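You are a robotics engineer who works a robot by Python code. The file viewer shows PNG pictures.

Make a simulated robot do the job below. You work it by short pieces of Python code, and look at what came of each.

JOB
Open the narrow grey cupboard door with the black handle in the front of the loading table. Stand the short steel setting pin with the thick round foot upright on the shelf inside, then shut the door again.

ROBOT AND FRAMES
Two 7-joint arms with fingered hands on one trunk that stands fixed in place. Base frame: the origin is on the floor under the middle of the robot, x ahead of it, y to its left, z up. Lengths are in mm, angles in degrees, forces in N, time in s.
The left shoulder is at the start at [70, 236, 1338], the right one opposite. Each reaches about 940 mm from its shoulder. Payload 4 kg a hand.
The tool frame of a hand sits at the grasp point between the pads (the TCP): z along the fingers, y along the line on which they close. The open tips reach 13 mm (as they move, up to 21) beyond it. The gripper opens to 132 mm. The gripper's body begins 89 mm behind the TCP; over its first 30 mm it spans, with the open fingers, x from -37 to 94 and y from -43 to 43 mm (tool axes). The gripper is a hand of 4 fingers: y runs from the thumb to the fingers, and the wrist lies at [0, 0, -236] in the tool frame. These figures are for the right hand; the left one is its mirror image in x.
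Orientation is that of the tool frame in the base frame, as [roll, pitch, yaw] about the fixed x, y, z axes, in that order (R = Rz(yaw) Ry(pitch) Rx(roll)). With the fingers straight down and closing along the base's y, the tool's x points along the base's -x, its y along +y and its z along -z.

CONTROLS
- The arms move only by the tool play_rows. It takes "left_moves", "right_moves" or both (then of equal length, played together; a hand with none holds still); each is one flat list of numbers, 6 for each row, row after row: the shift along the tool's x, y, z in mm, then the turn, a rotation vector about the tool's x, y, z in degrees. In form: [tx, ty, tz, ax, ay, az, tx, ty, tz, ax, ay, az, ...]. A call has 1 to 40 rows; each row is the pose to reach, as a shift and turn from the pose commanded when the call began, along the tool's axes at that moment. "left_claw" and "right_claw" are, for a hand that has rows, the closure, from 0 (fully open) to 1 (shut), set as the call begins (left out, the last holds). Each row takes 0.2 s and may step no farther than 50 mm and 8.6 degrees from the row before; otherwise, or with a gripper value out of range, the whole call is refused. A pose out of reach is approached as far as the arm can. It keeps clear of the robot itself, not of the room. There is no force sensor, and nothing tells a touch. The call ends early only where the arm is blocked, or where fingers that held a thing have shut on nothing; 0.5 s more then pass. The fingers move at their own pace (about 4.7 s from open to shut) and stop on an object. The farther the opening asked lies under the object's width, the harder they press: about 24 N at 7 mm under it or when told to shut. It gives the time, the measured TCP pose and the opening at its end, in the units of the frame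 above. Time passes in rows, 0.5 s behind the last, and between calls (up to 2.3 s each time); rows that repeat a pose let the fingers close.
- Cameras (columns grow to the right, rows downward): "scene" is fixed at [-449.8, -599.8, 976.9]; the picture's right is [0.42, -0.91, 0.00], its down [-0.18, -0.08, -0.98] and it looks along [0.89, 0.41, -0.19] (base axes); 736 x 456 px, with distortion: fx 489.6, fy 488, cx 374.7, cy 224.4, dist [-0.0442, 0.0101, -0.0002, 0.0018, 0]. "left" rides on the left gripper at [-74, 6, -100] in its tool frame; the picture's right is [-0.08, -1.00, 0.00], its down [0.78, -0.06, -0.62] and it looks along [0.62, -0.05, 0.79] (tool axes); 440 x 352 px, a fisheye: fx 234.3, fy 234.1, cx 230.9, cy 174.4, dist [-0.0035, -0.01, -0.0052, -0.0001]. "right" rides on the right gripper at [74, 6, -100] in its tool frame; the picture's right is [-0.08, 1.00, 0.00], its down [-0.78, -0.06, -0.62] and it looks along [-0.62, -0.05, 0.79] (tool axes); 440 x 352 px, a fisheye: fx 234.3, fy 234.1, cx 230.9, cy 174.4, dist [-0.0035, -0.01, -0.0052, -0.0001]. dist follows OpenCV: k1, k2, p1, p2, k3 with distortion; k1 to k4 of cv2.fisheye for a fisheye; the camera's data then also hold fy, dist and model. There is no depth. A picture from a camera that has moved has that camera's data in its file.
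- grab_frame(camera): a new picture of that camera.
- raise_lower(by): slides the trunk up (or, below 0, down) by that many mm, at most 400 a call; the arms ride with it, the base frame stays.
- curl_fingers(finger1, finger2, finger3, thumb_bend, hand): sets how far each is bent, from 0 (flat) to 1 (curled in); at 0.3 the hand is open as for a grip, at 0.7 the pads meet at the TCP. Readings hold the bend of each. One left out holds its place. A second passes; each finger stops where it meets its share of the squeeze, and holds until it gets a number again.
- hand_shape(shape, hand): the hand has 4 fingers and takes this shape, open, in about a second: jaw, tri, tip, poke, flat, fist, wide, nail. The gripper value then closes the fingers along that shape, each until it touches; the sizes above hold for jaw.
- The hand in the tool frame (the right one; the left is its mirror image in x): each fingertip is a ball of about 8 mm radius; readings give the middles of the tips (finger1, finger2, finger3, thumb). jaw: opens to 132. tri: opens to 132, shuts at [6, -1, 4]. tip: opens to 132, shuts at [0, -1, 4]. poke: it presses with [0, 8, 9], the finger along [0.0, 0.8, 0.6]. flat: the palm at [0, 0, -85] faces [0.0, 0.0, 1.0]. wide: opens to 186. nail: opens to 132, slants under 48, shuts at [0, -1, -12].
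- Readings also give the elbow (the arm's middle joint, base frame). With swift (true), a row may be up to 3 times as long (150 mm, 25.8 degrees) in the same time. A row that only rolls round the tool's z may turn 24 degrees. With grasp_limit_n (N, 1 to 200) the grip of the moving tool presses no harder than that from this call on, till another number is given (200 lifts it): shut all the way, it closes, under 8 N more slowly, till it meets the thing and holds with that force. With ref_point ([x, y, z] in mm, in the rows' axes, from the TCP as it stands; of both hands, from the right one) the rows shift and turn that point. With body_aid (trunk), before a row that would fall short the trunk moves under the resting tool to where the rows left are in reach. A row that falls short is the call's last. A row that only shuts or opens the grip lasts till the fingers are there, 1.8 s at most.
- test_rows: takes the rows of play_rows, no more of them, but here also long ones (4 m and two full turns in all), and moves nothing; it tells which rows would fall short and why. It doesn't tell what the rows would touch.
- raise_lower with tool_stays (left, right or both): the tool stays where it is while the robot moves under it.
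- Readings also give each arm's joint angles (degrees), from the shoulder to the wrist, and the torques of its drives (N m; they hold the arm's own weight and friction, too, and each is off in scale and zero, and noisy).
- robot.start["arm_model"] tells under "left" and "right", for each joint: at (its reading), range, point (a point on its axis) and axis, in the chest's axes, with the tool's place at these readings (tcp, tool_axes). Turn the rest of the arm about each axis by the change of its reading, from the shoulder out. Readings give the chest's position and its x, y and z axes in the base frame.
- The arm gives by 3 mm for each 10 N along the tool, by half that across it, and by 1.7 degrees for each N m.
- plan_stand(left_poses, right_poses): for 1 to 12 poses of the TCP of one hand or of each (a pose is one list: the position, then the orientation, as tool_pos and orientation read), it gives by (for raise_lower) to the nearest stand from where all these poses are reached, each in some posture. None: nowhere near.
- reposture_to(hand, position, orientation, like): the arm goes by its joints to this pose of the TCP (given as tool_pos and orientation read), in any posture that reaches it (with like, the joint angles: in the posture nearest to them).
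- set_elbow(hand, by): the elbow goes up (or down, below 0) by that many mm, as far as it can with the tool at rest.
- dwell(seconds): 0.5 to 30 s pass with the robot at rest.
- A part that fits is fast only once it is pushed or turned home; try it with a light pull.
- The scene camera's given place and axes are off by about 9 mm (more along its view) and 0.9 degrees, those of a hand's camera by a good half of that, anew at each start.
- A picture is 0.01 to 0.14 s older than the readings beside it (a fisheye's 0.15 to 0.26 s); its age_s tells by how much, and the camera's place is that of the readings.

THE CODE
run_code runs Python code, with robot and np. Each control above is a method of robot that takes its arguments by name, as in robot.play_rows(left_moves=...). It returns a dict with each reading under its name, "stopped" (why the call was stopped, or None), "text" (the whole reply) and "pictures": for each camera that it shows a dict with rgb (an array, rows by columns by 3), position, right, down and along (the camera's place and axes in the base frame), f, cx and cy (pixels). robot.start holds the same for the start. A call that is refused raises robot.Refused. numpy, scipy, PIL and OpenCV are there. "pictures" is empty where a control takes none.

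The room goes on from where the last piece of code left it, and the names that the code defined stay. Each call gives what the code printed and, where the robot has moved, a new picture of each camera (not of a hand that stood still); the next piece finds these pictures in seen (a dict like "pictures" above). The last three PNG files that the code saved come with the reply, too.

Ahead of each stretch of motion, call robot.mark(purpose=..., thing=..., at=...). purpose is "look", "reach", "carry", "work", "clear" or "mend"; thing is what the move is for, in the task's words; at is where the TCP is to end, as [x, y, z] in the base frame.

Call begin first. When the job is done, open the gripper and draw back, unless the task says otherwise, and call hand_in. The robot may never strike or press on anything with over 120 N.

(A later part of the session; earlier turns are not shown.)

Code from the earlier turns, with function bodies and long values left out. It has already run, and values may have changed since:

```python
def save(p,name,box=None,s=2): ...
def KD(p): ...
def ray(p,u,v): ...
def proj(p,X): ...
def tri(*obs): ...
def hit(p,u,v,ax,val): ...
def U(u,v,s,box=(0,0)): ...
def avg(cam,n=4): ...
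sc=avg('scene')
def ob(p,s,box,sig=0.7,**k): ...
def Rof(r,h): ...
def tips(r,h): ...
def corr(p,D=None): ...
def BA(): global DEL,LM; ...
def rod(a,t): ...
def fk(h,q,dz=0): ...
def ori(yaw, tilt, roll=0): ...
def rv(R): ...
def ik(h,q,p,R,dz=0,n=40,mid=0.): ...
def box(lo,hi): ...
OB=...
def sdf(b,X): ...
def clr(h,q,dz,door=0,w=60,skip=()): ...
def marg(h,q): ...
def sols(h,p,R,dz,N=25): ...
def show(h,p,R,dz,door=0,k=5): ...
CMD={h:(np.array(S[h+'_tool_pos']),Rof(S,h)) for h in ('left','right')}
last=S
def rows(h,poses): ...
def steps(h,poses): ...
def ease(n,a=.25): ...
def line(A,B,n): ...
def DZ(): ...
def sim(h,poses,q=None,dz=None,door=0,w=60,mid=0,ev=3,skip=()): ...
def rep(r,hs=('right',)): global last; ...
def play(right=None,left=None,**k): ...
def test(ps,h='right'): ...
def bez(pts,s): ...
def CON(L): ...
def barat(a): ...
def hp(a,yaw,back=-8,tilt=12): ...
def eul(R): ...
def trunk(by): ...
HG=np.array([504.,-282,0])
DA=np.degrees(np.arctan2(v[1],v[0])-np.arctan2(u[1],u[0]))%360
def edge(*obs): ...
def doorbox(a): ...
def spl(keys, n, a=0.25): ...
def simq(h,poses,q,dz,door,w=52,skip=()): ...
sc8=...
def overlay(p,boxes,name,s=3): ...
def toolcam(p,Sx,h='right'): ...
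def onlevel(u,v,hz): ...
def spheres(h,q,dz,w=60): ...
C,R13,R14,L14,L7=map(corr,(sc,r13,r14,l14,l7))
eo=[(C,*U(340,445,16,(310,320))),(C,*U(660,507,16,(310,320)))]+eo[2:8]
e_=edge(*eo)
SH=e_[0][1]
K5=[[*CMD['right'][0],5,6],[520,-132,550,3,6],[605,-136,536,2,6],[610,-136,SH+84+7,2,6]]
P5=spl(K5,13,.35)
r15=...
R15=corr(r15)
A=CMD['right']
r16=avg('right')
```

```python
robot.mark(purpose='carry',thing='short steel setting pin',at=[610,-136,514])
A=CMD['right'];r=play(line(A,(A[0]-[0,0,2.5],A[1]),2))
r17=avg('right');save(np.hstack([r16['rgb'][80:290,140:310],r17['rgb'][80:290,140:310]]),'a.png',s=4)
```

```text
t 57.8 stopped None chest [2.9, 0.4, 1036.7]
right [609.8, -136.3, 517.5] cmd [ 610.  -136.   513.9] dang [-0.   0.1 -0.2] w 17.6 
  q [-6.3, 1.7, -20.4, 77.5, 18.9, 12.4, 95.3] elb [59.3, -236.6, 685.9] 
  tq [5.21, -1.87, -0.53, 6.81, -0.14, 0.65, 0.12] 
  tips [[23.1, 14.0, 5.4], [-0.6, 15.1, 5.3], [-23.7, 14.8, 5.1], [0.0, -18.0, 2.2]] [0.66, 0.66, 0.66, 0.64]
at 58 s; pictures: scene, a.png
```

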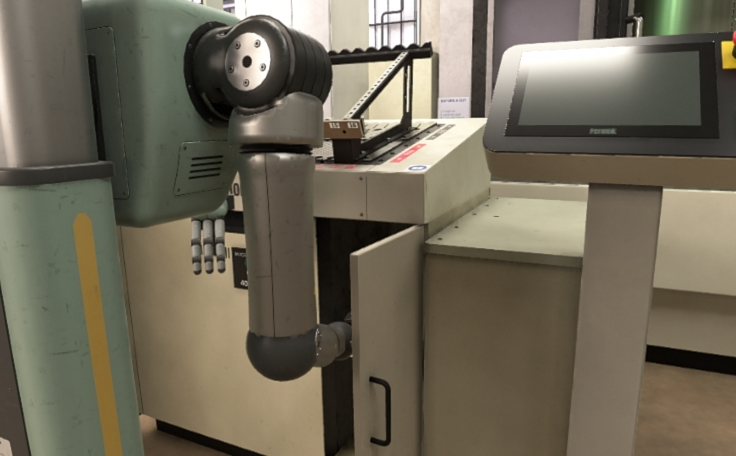

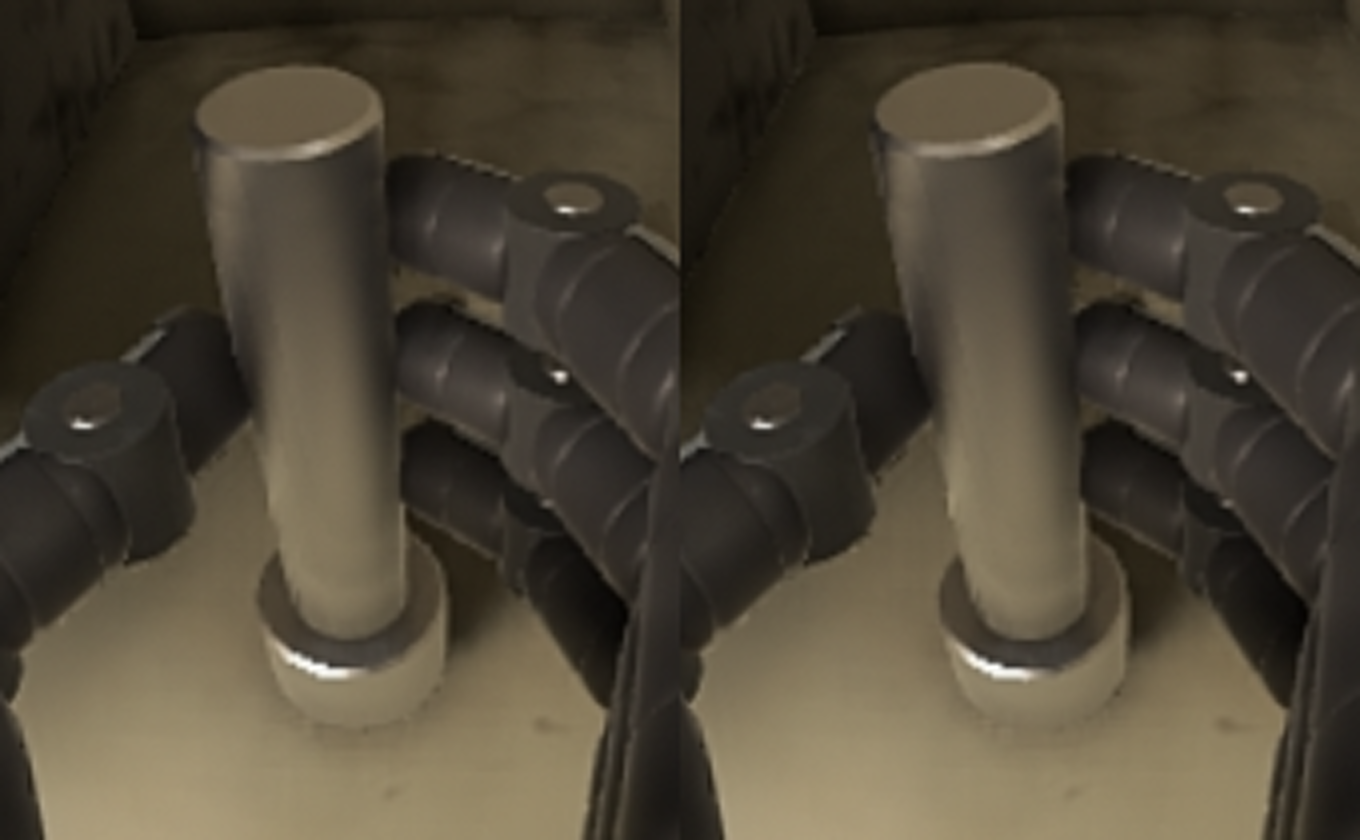

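```python
robot.mark(purpose='clear',thing='short steel setting pin',at=[440,-142,535])
r=play([CMD['right']],right_claw=0.65)
HOLD=False
r18=avg('right');l18=avg('left');save(np.hstack([r17['rgb'][80:290,140:310],r18['rgb'][80:290,140:310]]),'a.png',s=4)
Q=np.array([498.8,-57,605])
def push(a,yaw,gap=0,tilt=10):
    R=ori(yaw,tilt);Rz=rod([0,0,1],np.radians(a));n=Rz@[1,0,0]
    ext=max((R@t)@n for t in ([23,13,5],[0,-14,4]))+8
    return (HG+Rz@(Q-HG)-n*(ext+gap),R)
print(push(DA,64)[0],push(DA,64,25)[0],push(0,8)[0])
K6=[[*CMD['right'][0],2,6],[540,-138.5,521,2,6],[330,-135,560,8,8],[205,-165,590,30,10],[172,-250,602,50,10],[200,-322,605,60,10],[*push(DA,64,30)[0],64,10]]
P6=spl(K6,34,.2);q=sim('right',P6,door=DA,w=46,ev=1);test(P6)
an=DA*(1-ease(24));q=sim('right',[push(a,8+56*a/DA) for a in an],q,door=an,w=10,skip=('fing','thumb'))
```

```text
t 59.2 stopped None chest [3.0, 0.5, 1036.6]
right [609.8, -135.7, 515.5] cmd [ 610.  -136.   513.9] dang [-0.1 -0.1 -0.1] w 46.2 
  q [-6.3, 1.7, -20.3, 77.3, 18.8, 12.5, 95.4] elb [59.3, -236.6, 685.9] 
  tq [6.72, -1.4, 0.12, 8.47, 0.42, 1.36, -0.04] 
  tips [[22.6, 30.5, 4.8], [0.7, 30.3, 4.3], [-23.5, 29.8, 5.5], [-0.2, -33.3, 3.3]] [0.56, 0.57, 0.57, 0.56]
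[ 277.9 -281.9  605. ] [ 275.5 -306.8  605. ] [480.2 -57.  605. ]
0 [ 608. -136.  514.] [ -6.   2. -20.  77.  19.  13.  96.] e 0 elb [  62. -234.  688.] (20, 'fore', 'door')
1 [ 602. -136.  515.] [ -7.   2. -20.  78.  19.  13.  96.] e 0 elb [  56. -236.  688.] (21, 'fore', 'door')
2 [ 592. -137.  515.] [ -9.   2. -21.  79.  19.  13.  95.] e 0 elb [  47. -238.  689.] (23, 'fore', 'door')
3 [ 578. -138.  517.] [-11.   3. -21.  81.  20.  13.  95.] e 0 elb [  34. -240.  690.] (28, 'fore', 'door')
4 [ 561. -138.  519.] [-13.   3. -21.  84.  20.  13.  95.] e 0 elb [  17. -244.  692.] (32, 'fore', 'door')
5 [ 539. -138.  521.] [-17.   4. -22.  87.  21.  13.  94.] e 0 elb [  -2. -248.  696.] (39, 'fore', 'door')
6 [ 514. -138.  525.] [-21.   5. -22.  91.  21.  14.  94.] e 0 elb [ -25. -252.  702.] (47, 'wr', 'door')
7 [ 487. -138.  529.] [-25.   6. -23.  94.  22.  15.  93.] e 0 elb [ -49. -258.  709.] (46, 'wr', 'door')
8 [ 459. -137.  534.] [-29.   7. -24.  98.  22.  15.  93.] e 0 elb [ -71. -266.  719.] (46, 'wr', 'door')
9 [ 432. -137.  539.] [-33.   8. -24. 101.  23.  16.  92.] e 0 elb [ -93. -273.  730.] (50, 'wr', 'door')
10 [ 406. -136.  544.] [-37.  10. -25. 104.  23.  17.  92.] e 0 elb [-113. -282.  743.] (55, 'hand', 'door')
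11 [ 380. -136.  549.] [-40.  11. -26. 106.  23.  18.  92.] e 0 elb [-131. -292.  757.] (51, 'hand', 'door')
12 [ 355. -135.  555.] [-44.  13. -26. 109.  23.  20.  92.] e 0 elb [-147. -302.  772.] (47, 'hand', 'door')
13 [ 331. -135.  560.] [-47.  15. -27. 111.  23.  21.  91.] e 0 elb [-161. -312.  787.] (46, 'hand', 'door')
14 [ 307. -136.  565.] [-51.  18. -27. 113.  23.  23.  92.] e 0 elb [-173. -327.  803.] (48, 'hand', 'door')
15 [ 282. -139.  571.] [-54.  21. -26. 114.  22.  25.  92.] e 0 elb [-181. -349.  822.] (48, 'fing', 'door')
16 [ 258. -144.  576.] [-58.  26. -26. 116.  21.  26.  93.] e 0 elb [-185. -375.  843.] (42, 'fing', 'door')
17 [ 236. -150.  582.] [-61.  31. -25. 117.  20.  28.  94.] e 0 elb [-183. -402.  863.] (40, 'fing', 'door')
18 [ 218. -158.  586.] [-63.  35. -23. 118.  19.  31.  96.] e 0 elb [-177. -427.  881.] (41, 'fing', 'door')
19 [ 204. -165.  590.] [-65.  40. -22. 119.  18.  33.  97.] e 0 elb [-167. -450.  897.] (43, 'fing', 'door')
20 [ 194. -178.  594.] [-66.  47. -23. 118.  21.  35. 100.] e 0 elb [-142. -483.  910.] (38, 'fing', 'door')
21 [ 184. -196.  597.] [-66.  56. -26. 117.  27.  38. 105.] e 0 elb [-107. -515.  926.] (29, 'fing', 'door')
22 [ 177. -218.  599.] [-66.  63. -27. 115.  31.  41. 110.] e 0 elb [ -74. -539.  942.] (23, 'fing', 'door')
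23 [ 173. -240.  601.] [-66.  69. -28. 113.  35.  44. 114.] e 0 elb [ -45. -555.  955.] (23, 'fing', 'door')
24 [ 173. -262.  603.] [-66.  74. -28. 110.  37.  48. 118.] e 0 elb [ -22. -565.  966.] (25, 'fing', 'door')
25 [ 180. -291.  604.] [-66.  78. -27. 107.  41.  52. 124.] e 0 elb [  -1. -572.  975.] (38, 'fing', 'door')
26 [ 191. -315.  605.] [-66.  80. -25. 103.  41.  55. 129.] e 0 elb [  13. -575.  980.] (55, 'fing', 'door')
27 [ 203. -322.  605.] [-64.  81. -24. 102.  40.  57. 130.] e 0 elb [  21. -577.  981.] (59, 'fing', 'door')
28 [ 220. -322.  605.] [-61.  81. -24. 101.  36.  57. 130.] e 0 elb [  27. -577.  980.] (48, 'thumb', 'door')
29 [ 237. -320.  605.] [-58.  81. -23. 101.  32.  57. 130.] e 0 elb [  30. -577.  978.] (37, 'thumb', 'door')
30 [ 253. -317.  605.] [-55.  81. -23. 101.  28.  56. 130.] e 0 elb [  32. -577.  975.] (29, 'thumb', 'door')
31 [ 265. -315.  605.] [-52.  81. -23. 101.  25.  56. 129.] e 0 elb [  33. -576.  972.] (26, 'thumb', 'door')
32 [ 273. -313.  605.] [-50.  80. -23. 101.  23.  56. 129.] e 0 elb [  34. -576.  969.] (23, 'thumb', 'door')
33 [ 275. -312.  605.] [-50.  80. -23. 101.  23.  56. 129.] e 0 elb [  34. -576.  968.] (22, 'thumb', 'door')
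(np.float64(29.8), np.float64(4.7)) every row is in reach
right fingertips at the last pose, as now bent (base frame): [[307.0, -317.0, 627.0], [304.0, -320.0, 605.0], [302.0, -324.0, 582.0], [246.0, -294.0, 605.0]]
0 [ 278. -280.  605.] [-47.  79. -25. 105.  19.  51. 125.] e 0 elb [  31. -574.  961.] (73, 'hand', 'door')
3 [ 279. -257.  605.] [-47.  77. -26. 109.  20.  45. 124.] e 0 elb [  20. -571.  953.] (74, 'hand', 'door')
6 [ 291. -208.  605.] [-46.  69. -28. 116.  19.  33. 118.] e 0 elb [ -10. -555.  921.] (75, 'hand', 'door')
9 [ 315. -158.  605.] [-42.  58. -32. 120.  19.  21. 112.] e 0 elb [ -42. -521.  870.] (77, 'hand', 'door')
12 [ 350. -116.  605.] [-37.  45. -35. 121.  20.  10. 105.] e 0 elb [ -64. -469.  814.] (79, 'hand', 'door')
15 [394. -84. 605.] [-31.  32. -38. 119.  24.   2.  97.] e 0 elb [ -68. -402.  763.] (80, 'hand', 'door')
18 [443. -64. 605.] [-26.  19. -40. 114.  29.  -2.  91.] e 0 elb [ -54. -332.  725.] (81, 'hand', 'door')
21 [474. -58. 605.] [-22.  12. -40. 110.  32.  -3.  88.] e 0 elb [ -38. -291.  710.] (81, 'hand', 'door')
23 [480. -57. 605.] [-22.  11. -40. 109.  33.  -3.  88.] e 0 elb [ -35. -284.  708.] (81, 'hand', 'door')
at 59 s; pictures: scene, right, a.png
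```

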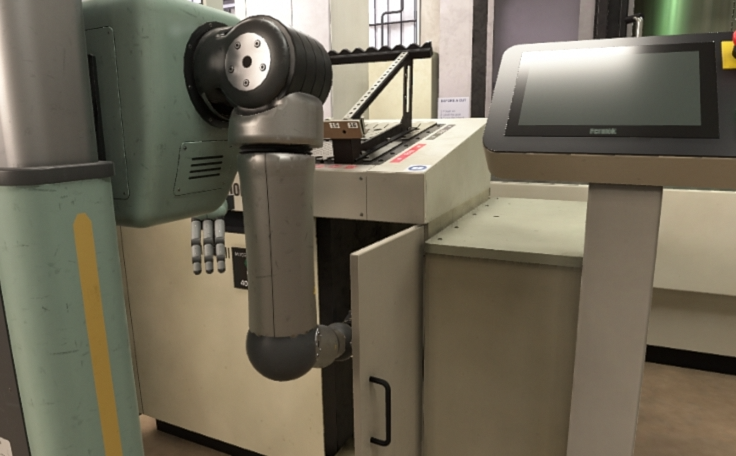

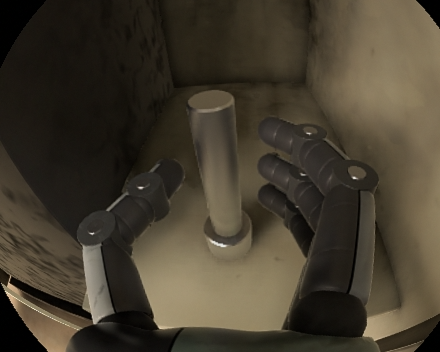

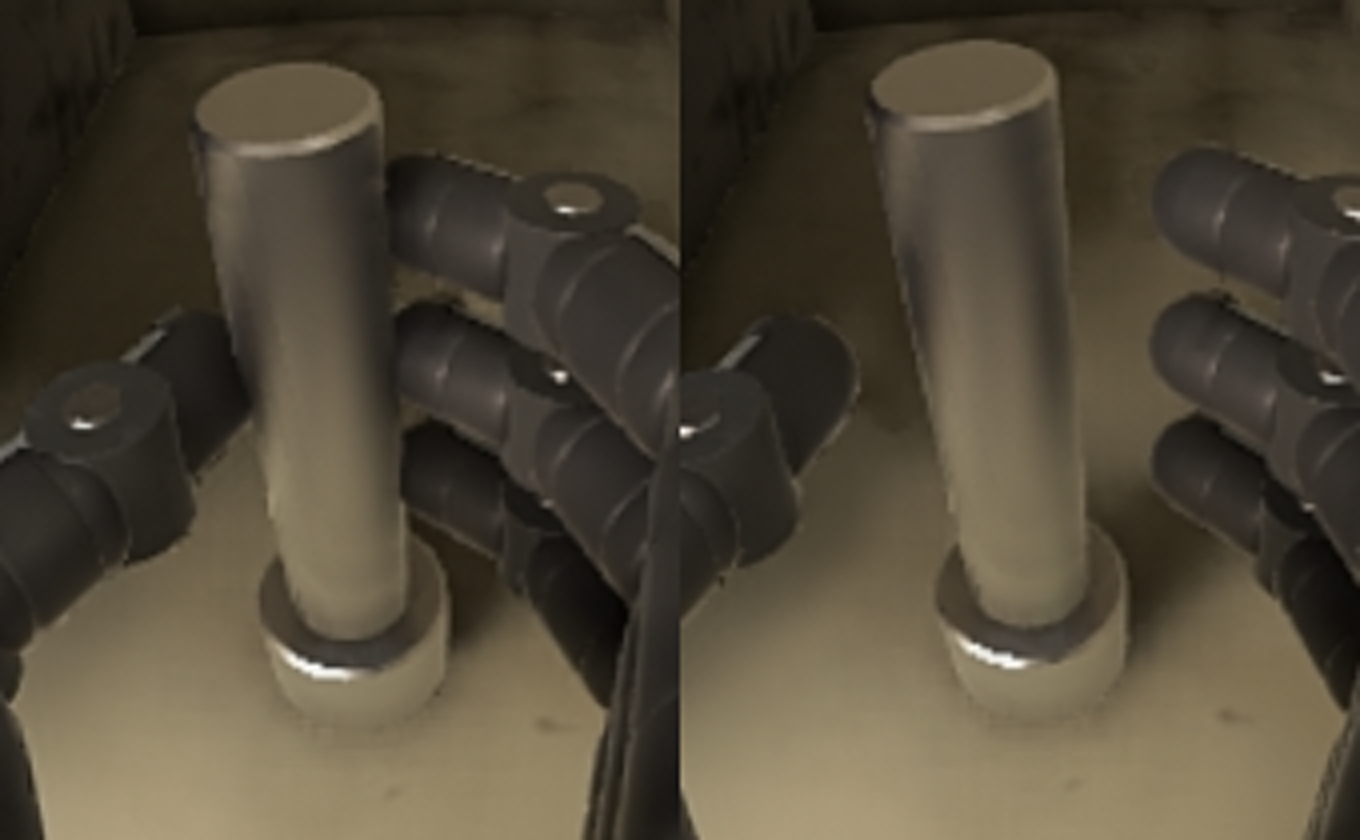

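```python
robot.mark(purpose='clear',thing='short steel setting pin',at=[470,-139,522])
A=CMD['right'];P=line(A,(np.array([470,-139.5,522]),A[1]),8)
if test(P): r=play(P)
r19=avg('right');l19=avg('left');save(r19,'a.png',(110,20,330,260),5);save(l19,'b.png',(170,170,290,320),8)
for (za,zb,ya,yb,tl) in ((540,550,30,50,10),(535,550,38,58,10),(535,555,38,58,18),(530,545,42,62,14)):
    K6=[[*CMD['right'][0],2,6],[335,-135,528,9,8],[212,-165,za,ya,tl],[178,-250,zb,yb,tl],[200,-325,597,64,10],[*push(DA,64,30)[0],64,10]]
    P6=spl(K6,26,.2);print((za,zb,ya,yb,tl),steps('right',P6),simq('right',P6,np.array(last['right_joint angles']),DZ(),DA,30)[1])
```

```text
(np.float64(23.4), np.float64(0.0)) every row is in reach
right fingertips at the last pose, as now bent (base frame): [[478.0, -170.0, 545.0], [476.0, -169.0, 522.0], [473.0, -169.0, 499.0], [472.0, -106.0, 522.0]]
t 61.3 stopped None chest [2.4, 0.4, 1036.4]
right [470.1, -137.9, 524.4] cmd [ 470.  -139.5  522. ] dang [-0.  -0.1 -0.2] w 46.1 
  q [-26.8, 5.8, -23.2, 94.5, 22.7, 16.7, 93.2] elb [-62.6, -257.6, 713.2] 
  tq [0.07, -0.51, -0.46, 8.01, 0.23, 1.47, 0.03] 
  tips [[22.6, 30.5, 4.8], [0.7, 30.3, 4.3], [-23.2, 31.3, 5.5], [-0.2, -33.3, 3.3]] [0.56, 0.56, 0.56, 0.56]
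(540, 550, 30, 50, 10) (np.float64(31.0), np.float64(4.9)) ((23, 'fing', 'door', 15), 0, 0, array([  26., -575.,  967.]), array([-53.,  79., -18., 101.,  19.,  56., 127.]))
(535, 550, 38, 58, 10) (np.float64(34.7), np.float64(5.8)) ((22, 'fing', 'door', 17), 0, 1, array([  26., -575.,  967.]), array([-53.,  79., -18., 101.,  19.,  56., 127.]))
(535, 555, 38, 58, 18) (np.float64(33.3), np.float64(6.0)) ((20, 'fing', 'door', 17), 0, 0, array([  24., -574.,  966.]), array([-54.,  78., -17., 101.,  18.,  56., 126.]))
(530, 545, 42, 62, 14) (np.float64(35.4), np.float64(6.4)) ((21, 'fing', 'door', 17), 0, 2, array([  27., -575.,  967.]), array([-53.,  79., -19., 101.,  20.,  56., 127.]))
at 61 s; pictures: scene, right, a.png, b.png
```

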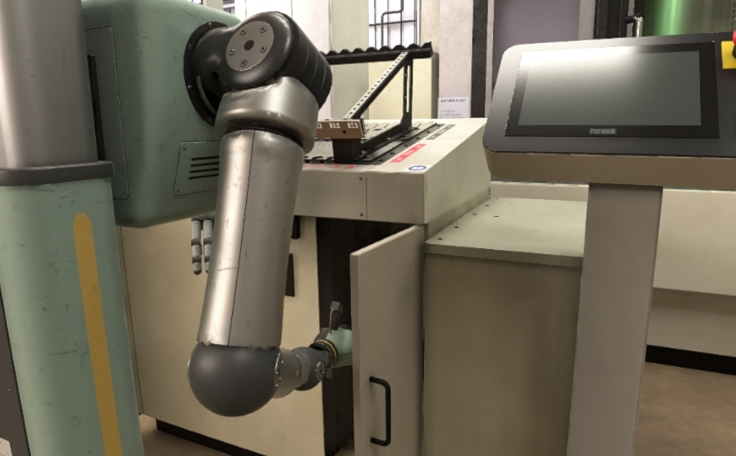

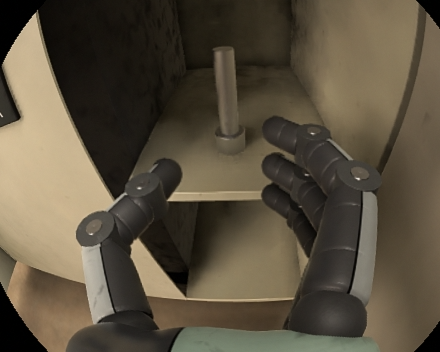

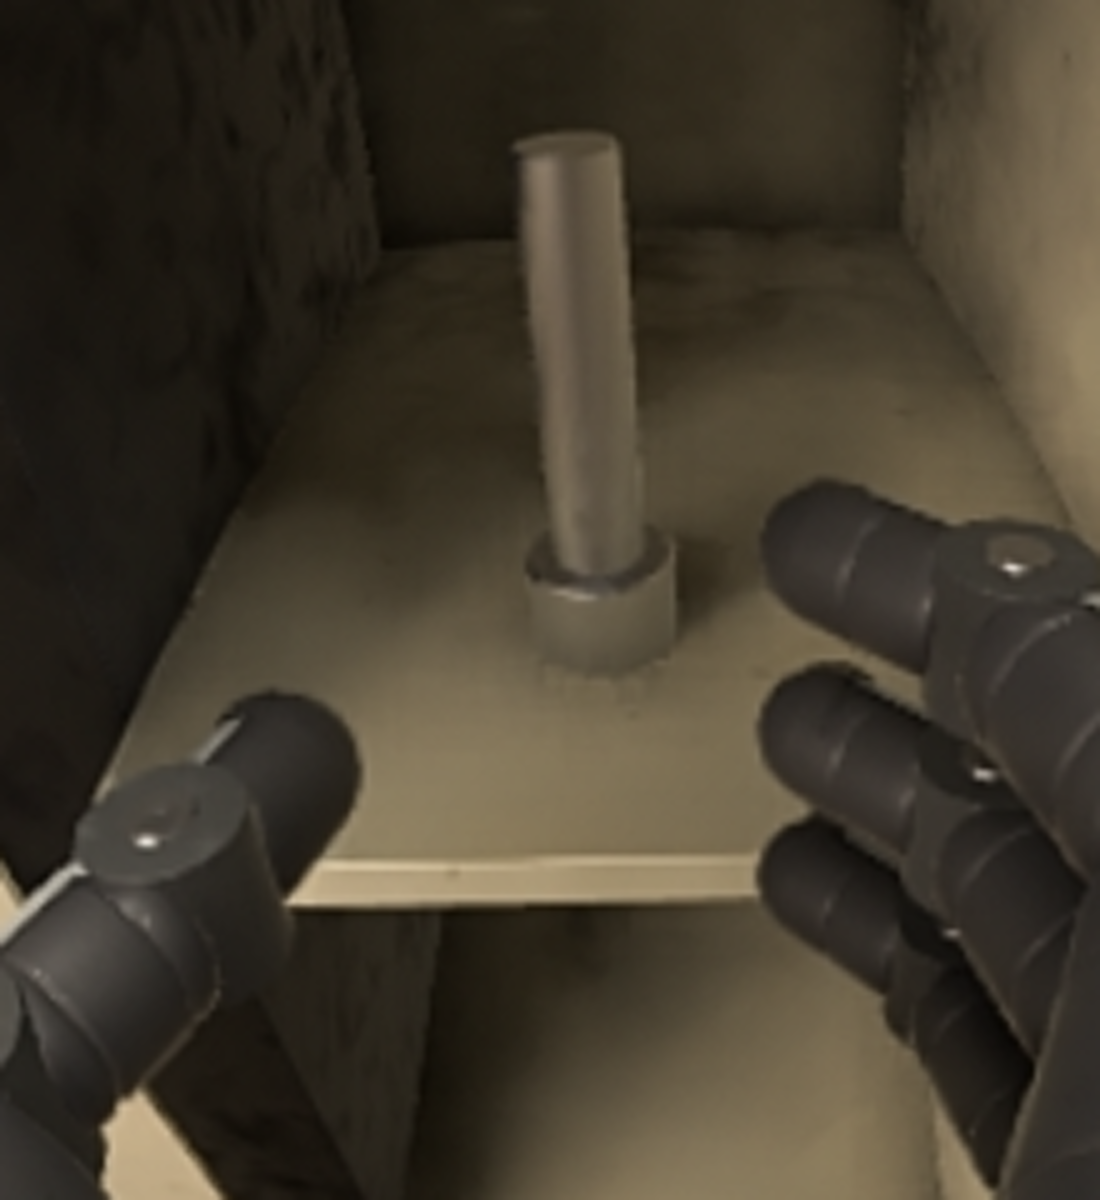

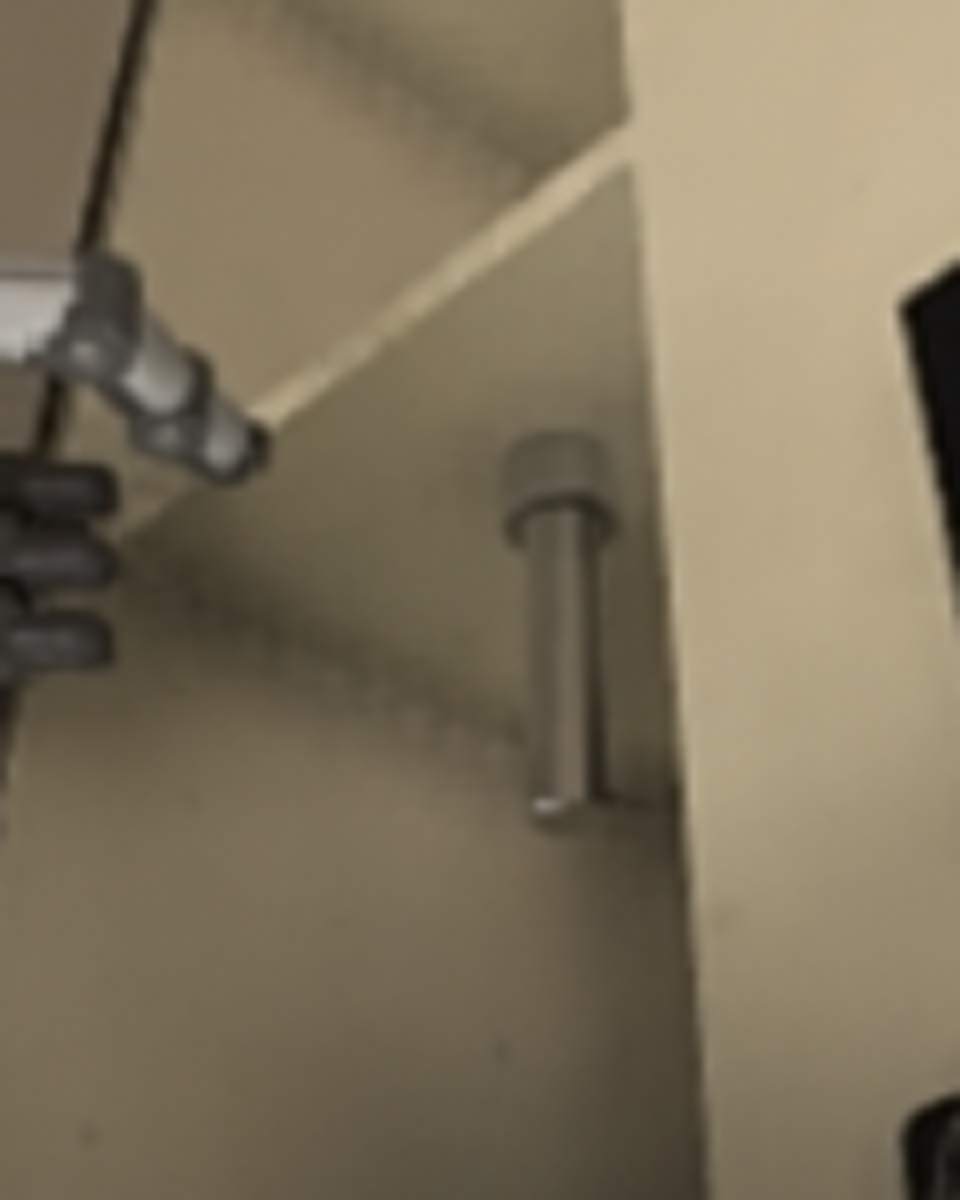

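```python
Rz=rod([0,0,1],np.radians(DA));OB['handle']=(HG+Rz@(np.array([478,-46,481.])-HG),Rz,np.array([21,6,66.]))
K6=[[*CMD['right'][0],2,6],[335,-135,528,9,8],[210,-163,535,38,10],[170,-250,555,57,10],[197,-325,598,63,10],[*push(DA,64,25)[0],64,10]]
P6=spl(K6,27,.2);print(simq('right',P6,np.array(last['right_joint angles']),DZ(),DA,36)[1]);sim('right',P6,door=DA,w=36,ev=2)
if test(P6):
    robot.mark(purpose='reach',thing='cupboard door',at=[float(a) for a in P6[-1][0]])
    r=play(P6,right_claw=0.92)
    sc20=avg('scene');save(np.hstack([sc8['rgb'][220:456,330:480],sc20['rgb'][220:456,330:480]]),'a.png',s=4)
```

```text
((19, 'thumb', 'door', 26), 0, 1, array([  27., -575.,  966.]), array([-52.,  79., -19., 102.,  19.,  55., 127.]))
0 [ 467. -139.  522.] [-27.   6. -23.  94.  23.  17.  93.] e 0 elb [ -61. -258.  714.] (47, 'wr', 'door')
2 [ 445. -138.  523.] [-30.   6. -24.  96.  23.  18.  93.] e 0 elb [ -78. -262.  722.] (51, 'wr', 'door')
4 [ 402. -136.  525.] [-36.   9. -25. 100.  23.  20.  93.] e 0 elb [-109. -275.  739.] (56, 'hand', 'door')
6 [ 349. -135.  527.] [-42.  13. -26. 103.  23.  23.  93.] e 0 elb [-140. -301.  765.] (44, 'hand', 'door')
8 [ 302. -137.  529.] [-48.  19. -26. 106.  21.  26.  94.] e 0 elb [-158. -336.  792.] (43, 'hand', 'door')
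10 [ 257. -145.  531.] [-52.  29. -26. 107.  17.  30.  96.] e 0 elb [-159. -390.  823.] (41, 'fing', 'door')
12 [ 220. -158.  534.] [-55.  38. -25. 108.  13.  35.  98.] e 0 elb [-142. -441.  851.] (38, 'fing', 'door')
14 [ 194. -180.  538.] [-56.  47. -24. 107.   9.  40. 100.] e 0 elb [-117. -483.  877.] (38, 'fing', 'door')
16 [ 174. -224.  548.] [-59.  57. -20. 104.   7.  48. 103.] e 0 elb [ -84. -522.  910.] (28, 'fing', 'door')
18 [ 173. -273.  565.] [-64.  65. -15. 102.   8.  56. 107.] e 0 elb [ -55. -547.  941.] (30, 'fing', 'door')
20 [ 191. -322.  595.] [-65.  78. -20. 100.  31.  60. 125.] e 0 elb [   7. -574.  976.] (48, 'fing', 'handle')
22 [ 227. -323.  603.] [-63.  80. -18. 101.  29.  59. 128.] e 0 elb [  22. -576.  978.] (35, 'fing', 'handle')
24 [ 262. -313.  605.] [-56.  80. -18. 101.  22.  56. 127.] e 0 elb [  26. -576.  971.] (26, 'thumb', 'door')
26 [ 276. -307.  605.] [-52.  79. -19. 102.  19.  55. 127.] e 0 elb [  27. -575.  966.] (19, 'thumb', 'door')
(np.float64(34.4), np.float64(5.6)) every row is in reach
right fingertips at the last pose, as now bent (base frame): [[307.0, -312.0, 627.0], [304.0, -315.0, 605.0], [304.0, -319.0, 582.0], [247.0, -289.0, 605.0]]
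t 67.2 stopped None chest [2.3, -1.3, 1036.3]
right [275.0, -308.6, 605.3] cmd [ 275.5 -306.8  605. ] dang [-0.2  0.1  0.2] w 10.1 
  q [-46.9, 81.2, -27.9, 101.8, 26.0, 54.4, 130.1] elb [39.6, -576.2, 971.9] 
  tq [0.57, 10.71, 4.02, 2.55, 1.76, 0.95, -0.01] 
  tips [[22.9, 11.9, 5.0], [-0.2, 12.3, 5.1], [-23.3, 12.6, 4.0], [-0.5, -15.3, 4.7]] [0.67, 0.67, 0.67, 0.67]
at 67 s; pictures: scene, right, a.png
```

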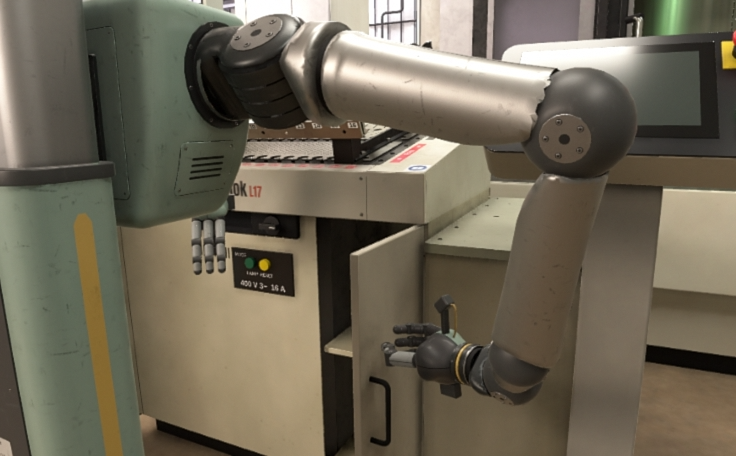

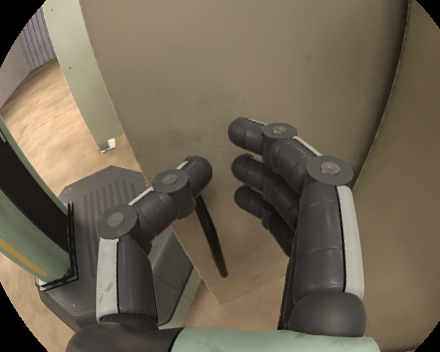

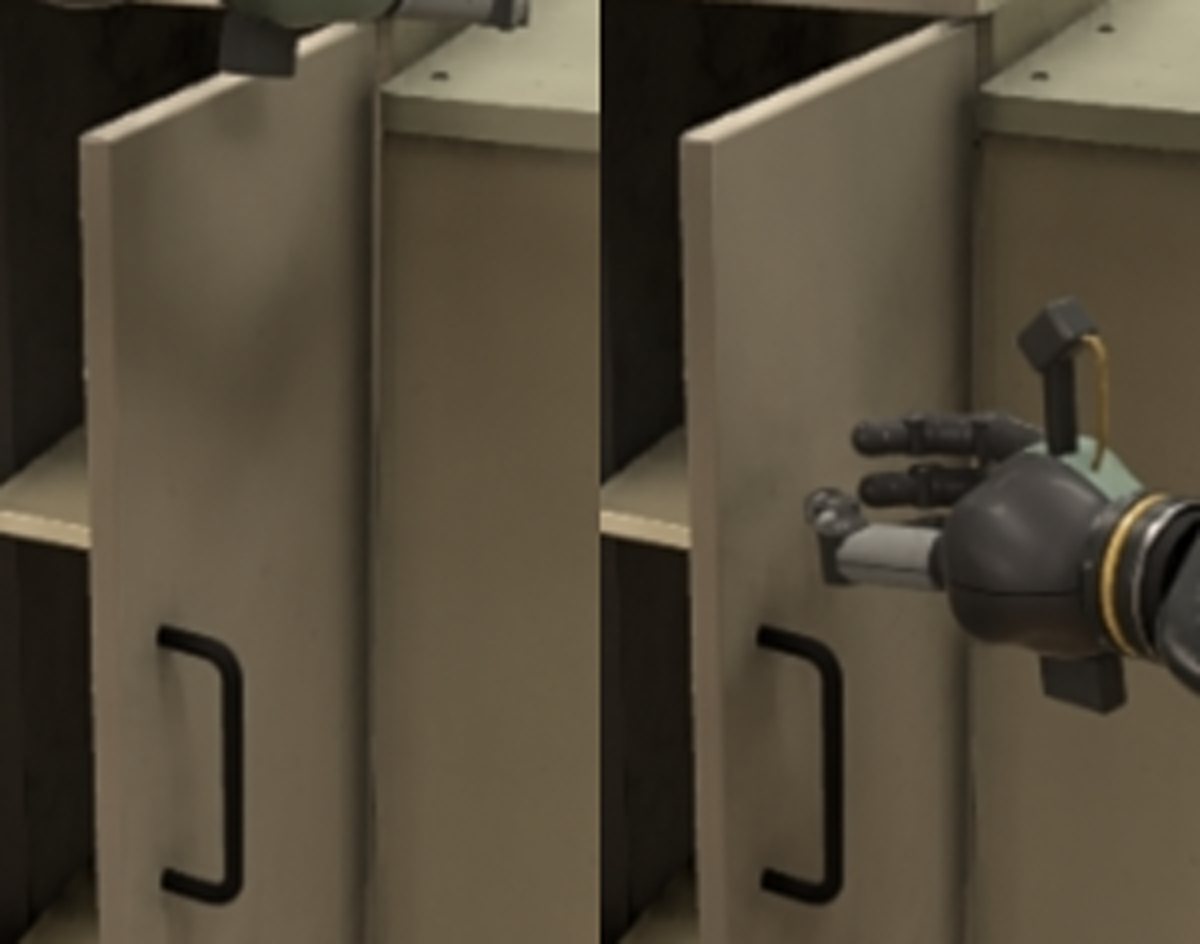

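```python
del OB['handle']
A0=DA+6.3;an=A0*(1-ease(30,.4))
P7=[push(a,8+56*a/A0) for a in an]
print(simq('right',P7,np.array(last['right_joint angles']),DZ(),0,10,('fing','thumb'))[1],P7[0][0],P7[-1][0])
if test(P7):
    robot.mark(purpose='work',thing='cupboard door',at=[float(a) for a in P7[-1][0]])
    r=play(P7)
    sc21=avg('scene');l21=avg('left');r21=avg('right');S21=last
    save(l21,'a.png',(150,90,320,330),5);save(r21,'b.png',s=3)
    print(proj(corr(l21),[LM['hT'],LM['hL'],LM['dBL'],LM['pLR']])*5+2-[750,450])
```

```text
((81, 'hand', 'door', 29), 0, 19, array([ -28., -291.,  706.]), array([-20.,  13., -41., 109.,  35.,  -4.,  89.])) [ 279.2 -307.1  605. ] [480.2 -57.  605. ]
(np.float64(20.3), np.float64(3.1)) every row is in reach
right fingertips at the last pose, as now bent (base frame): [[491.0, -68.0, 628.0], [487.0, -69.0, 605.0], [483.0, -69.0, 582.0], [482.0, -41.0, 605.0]]
t 73.5 stopped None chest [2.6, 0.2, 1036.0]
right [477.7, -57.9, 604.3] cmd [480.2 -57.  605. ] dang [-0.  -0.2 -0.1] w 10.1 
  q [-21.1, 12.5, -41.2, 109.8, 35.0, -3.9, 88.2] elb [-31.3, -290.5, 707.8] 
  tq [1.6, -1.06, 0.29, 8.98, 0.08, 1.73, -0.08] 
  tips [[22.9, 11.9, 5.0], [-0.2, 12.3, 5.1], [-23.3, 12.6, 4.0], [-0.5, -15.3, 4.7]] [0.67, 0.67, 0.67, 0.67]
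[[397.3 666. ]
 [398.1 443.3]
 [437.1 101.8]
 [662.4 586.7]]
at 73 s; pictures: scene, right, a.png, b.png
```

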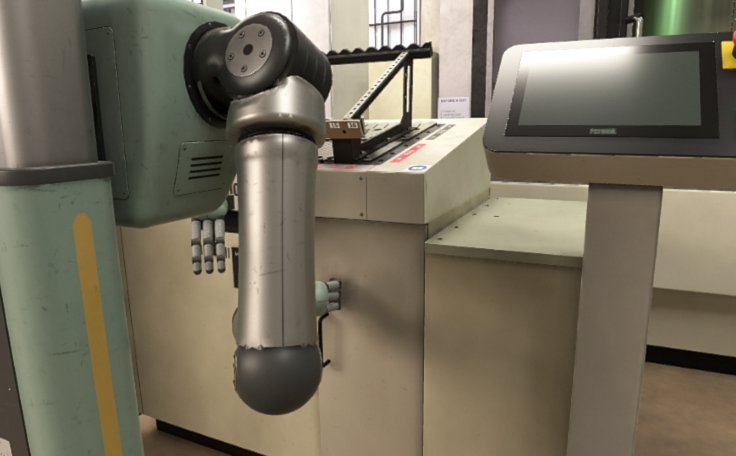

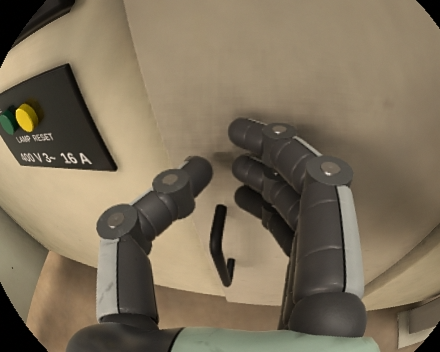

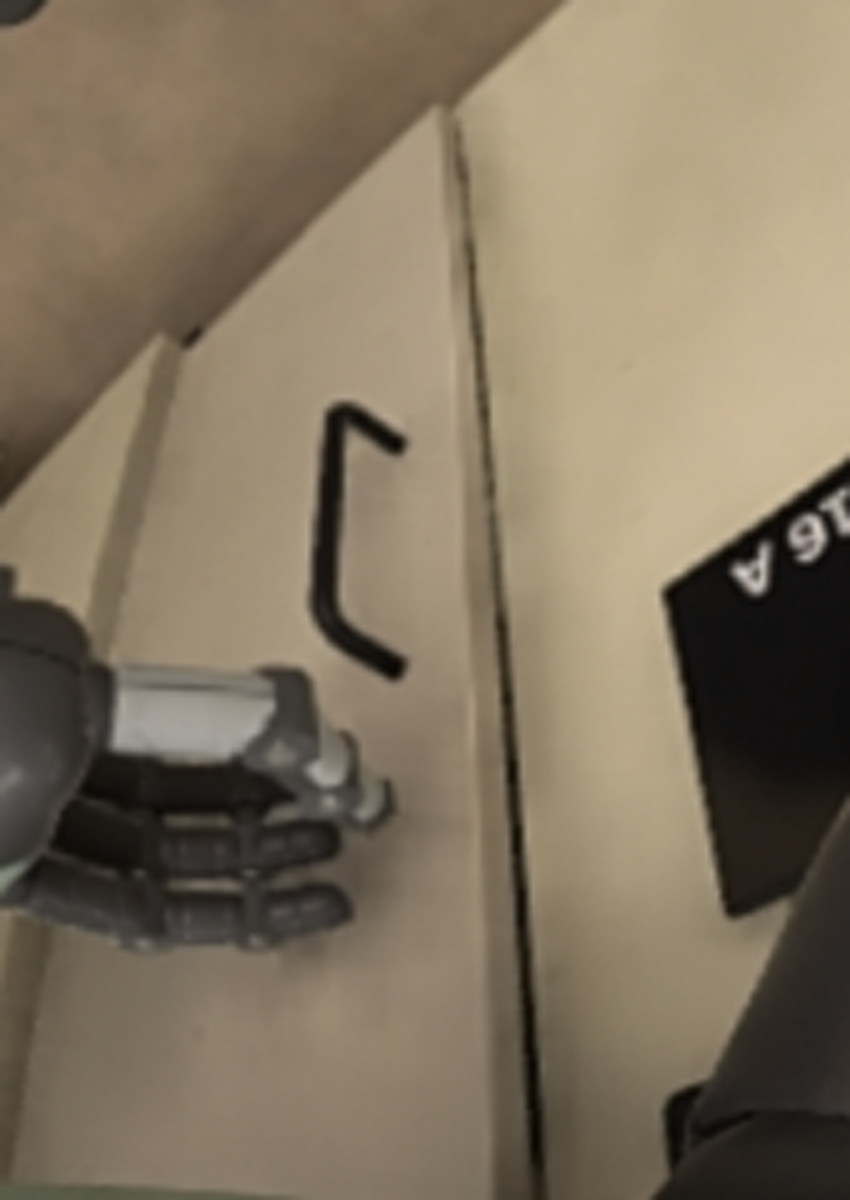

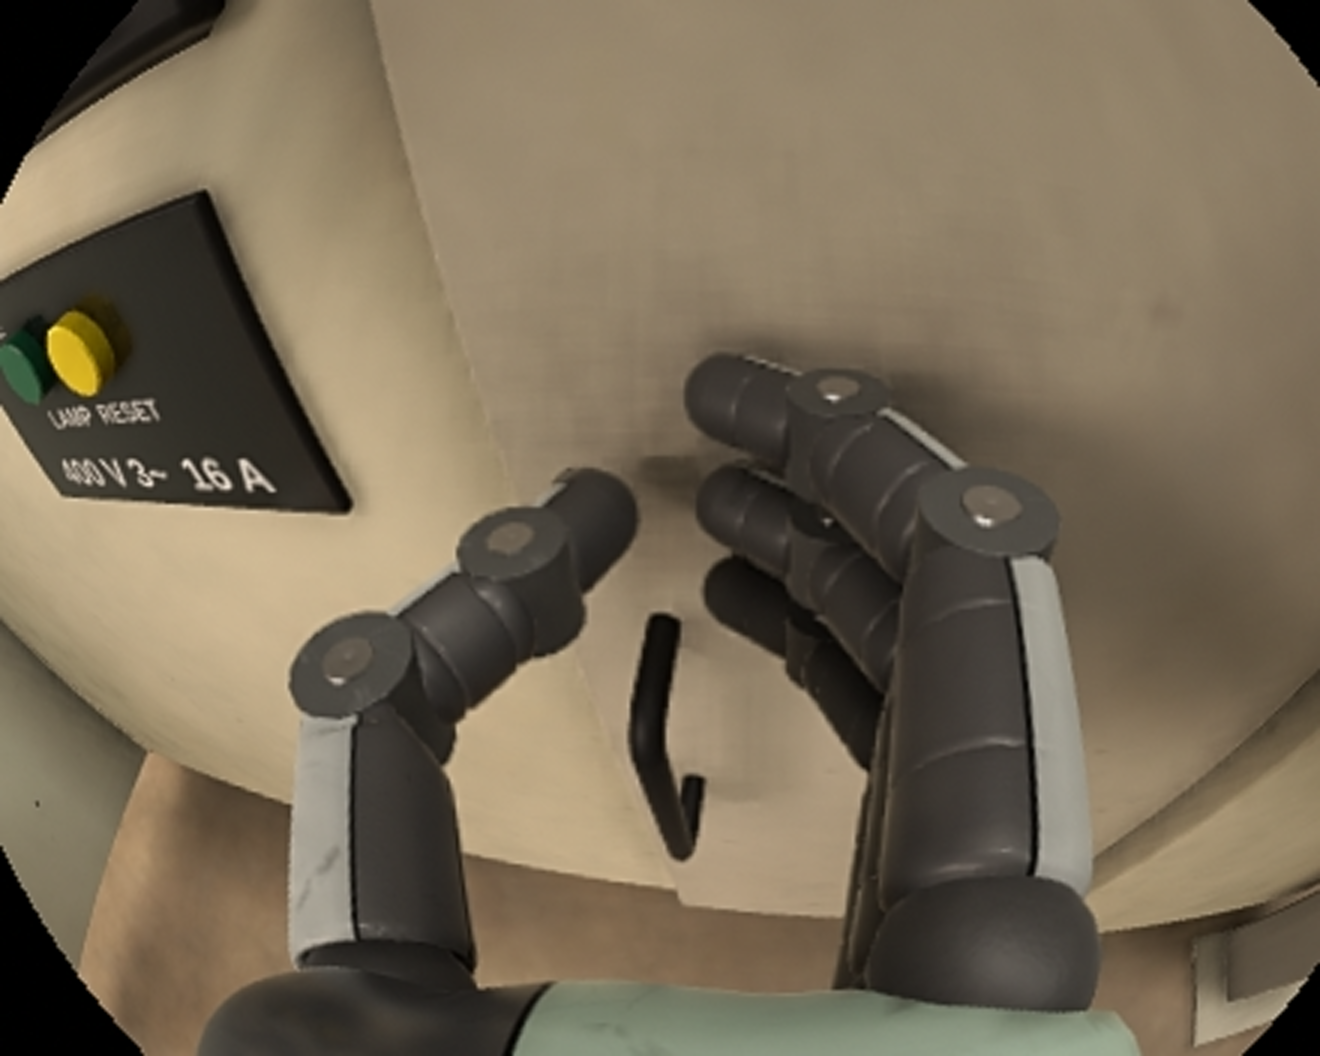

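```python
P8=line(CMD['right'],(np.array([345,-100,610.]),ori(8,10)),12)
print(simq('right',P8[3:],np.array(last['right_joint angles']),DZ(),0,60)[1])
if test(P8):
    robot.mark(purpose='clear',thing='cupboard door',at=[345,-100,610])
    r=play(P8,right_claw=0.0)
sc22=avg('scene');l22=avg('left');r22=avg('right')
save(np.hstack([l21['rgb'][90:330,150:320],l22['rgb'][90:330,150:320]]),'a.png',s=4)
save(np.hstack([p['rgb'][300:456,305:350] for p in (sc,sc21,sc22)]),'b.png',s=7)
save(r22,'c.png',s=3);print(proj(corr(r22),[LM['hT'],LM['hL'],LM['dBL'],LM['pLR']])*3+1)
print(robot.grab_frame(camera='scene')['text'])
```

```text
((33, 'fing', 'door', 0), 0, 24, array([-124., -352.,  770.]), array([-40.,  23., -44., 120.,  41.,   9.,  89.]))
(np.float64(15.8), np.float64(0.0)) every row is in reach
right fingertips at the last pose, as now bent (base frame): [[355.0, -111.0, 633.0], [351.0, -112.0, 610.0], [347.0, -112.0, 587.0], [346.0, -84.0, 610.0]]
t 76.2 stopped None chest [2.2, 0.0, 1036.1]
right [343.8, -100.4, 611.9] cmd [ 345. -100.  610.] dang [ 0.1 -0.2 -0.1] w 131.6 
  q [-40.5, 23.2, -43.8, 120.4, 40.6, 8.8, 88.3] elb [-127.9, -352.2, 772.7] 
  tq [-4.73, 1.37, -1.05, 8.21, 0.11, 1.44, 0.0] 
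  tips [[23.4, 73.7, 5.2], [-0.5, 74.0, 4.0], [-23.2, 74.4, 4.8], [0.2, -75.7, 4.1]] [0.3, 0.3, 0.3, 0.26]
[[610.7 354.8]
 [644.6 538.9]
 [651.1 755.4]
 [408.5 303.5]]
taken
at 76 s; pictures: scene, right, a.png, b.png, c.png
```

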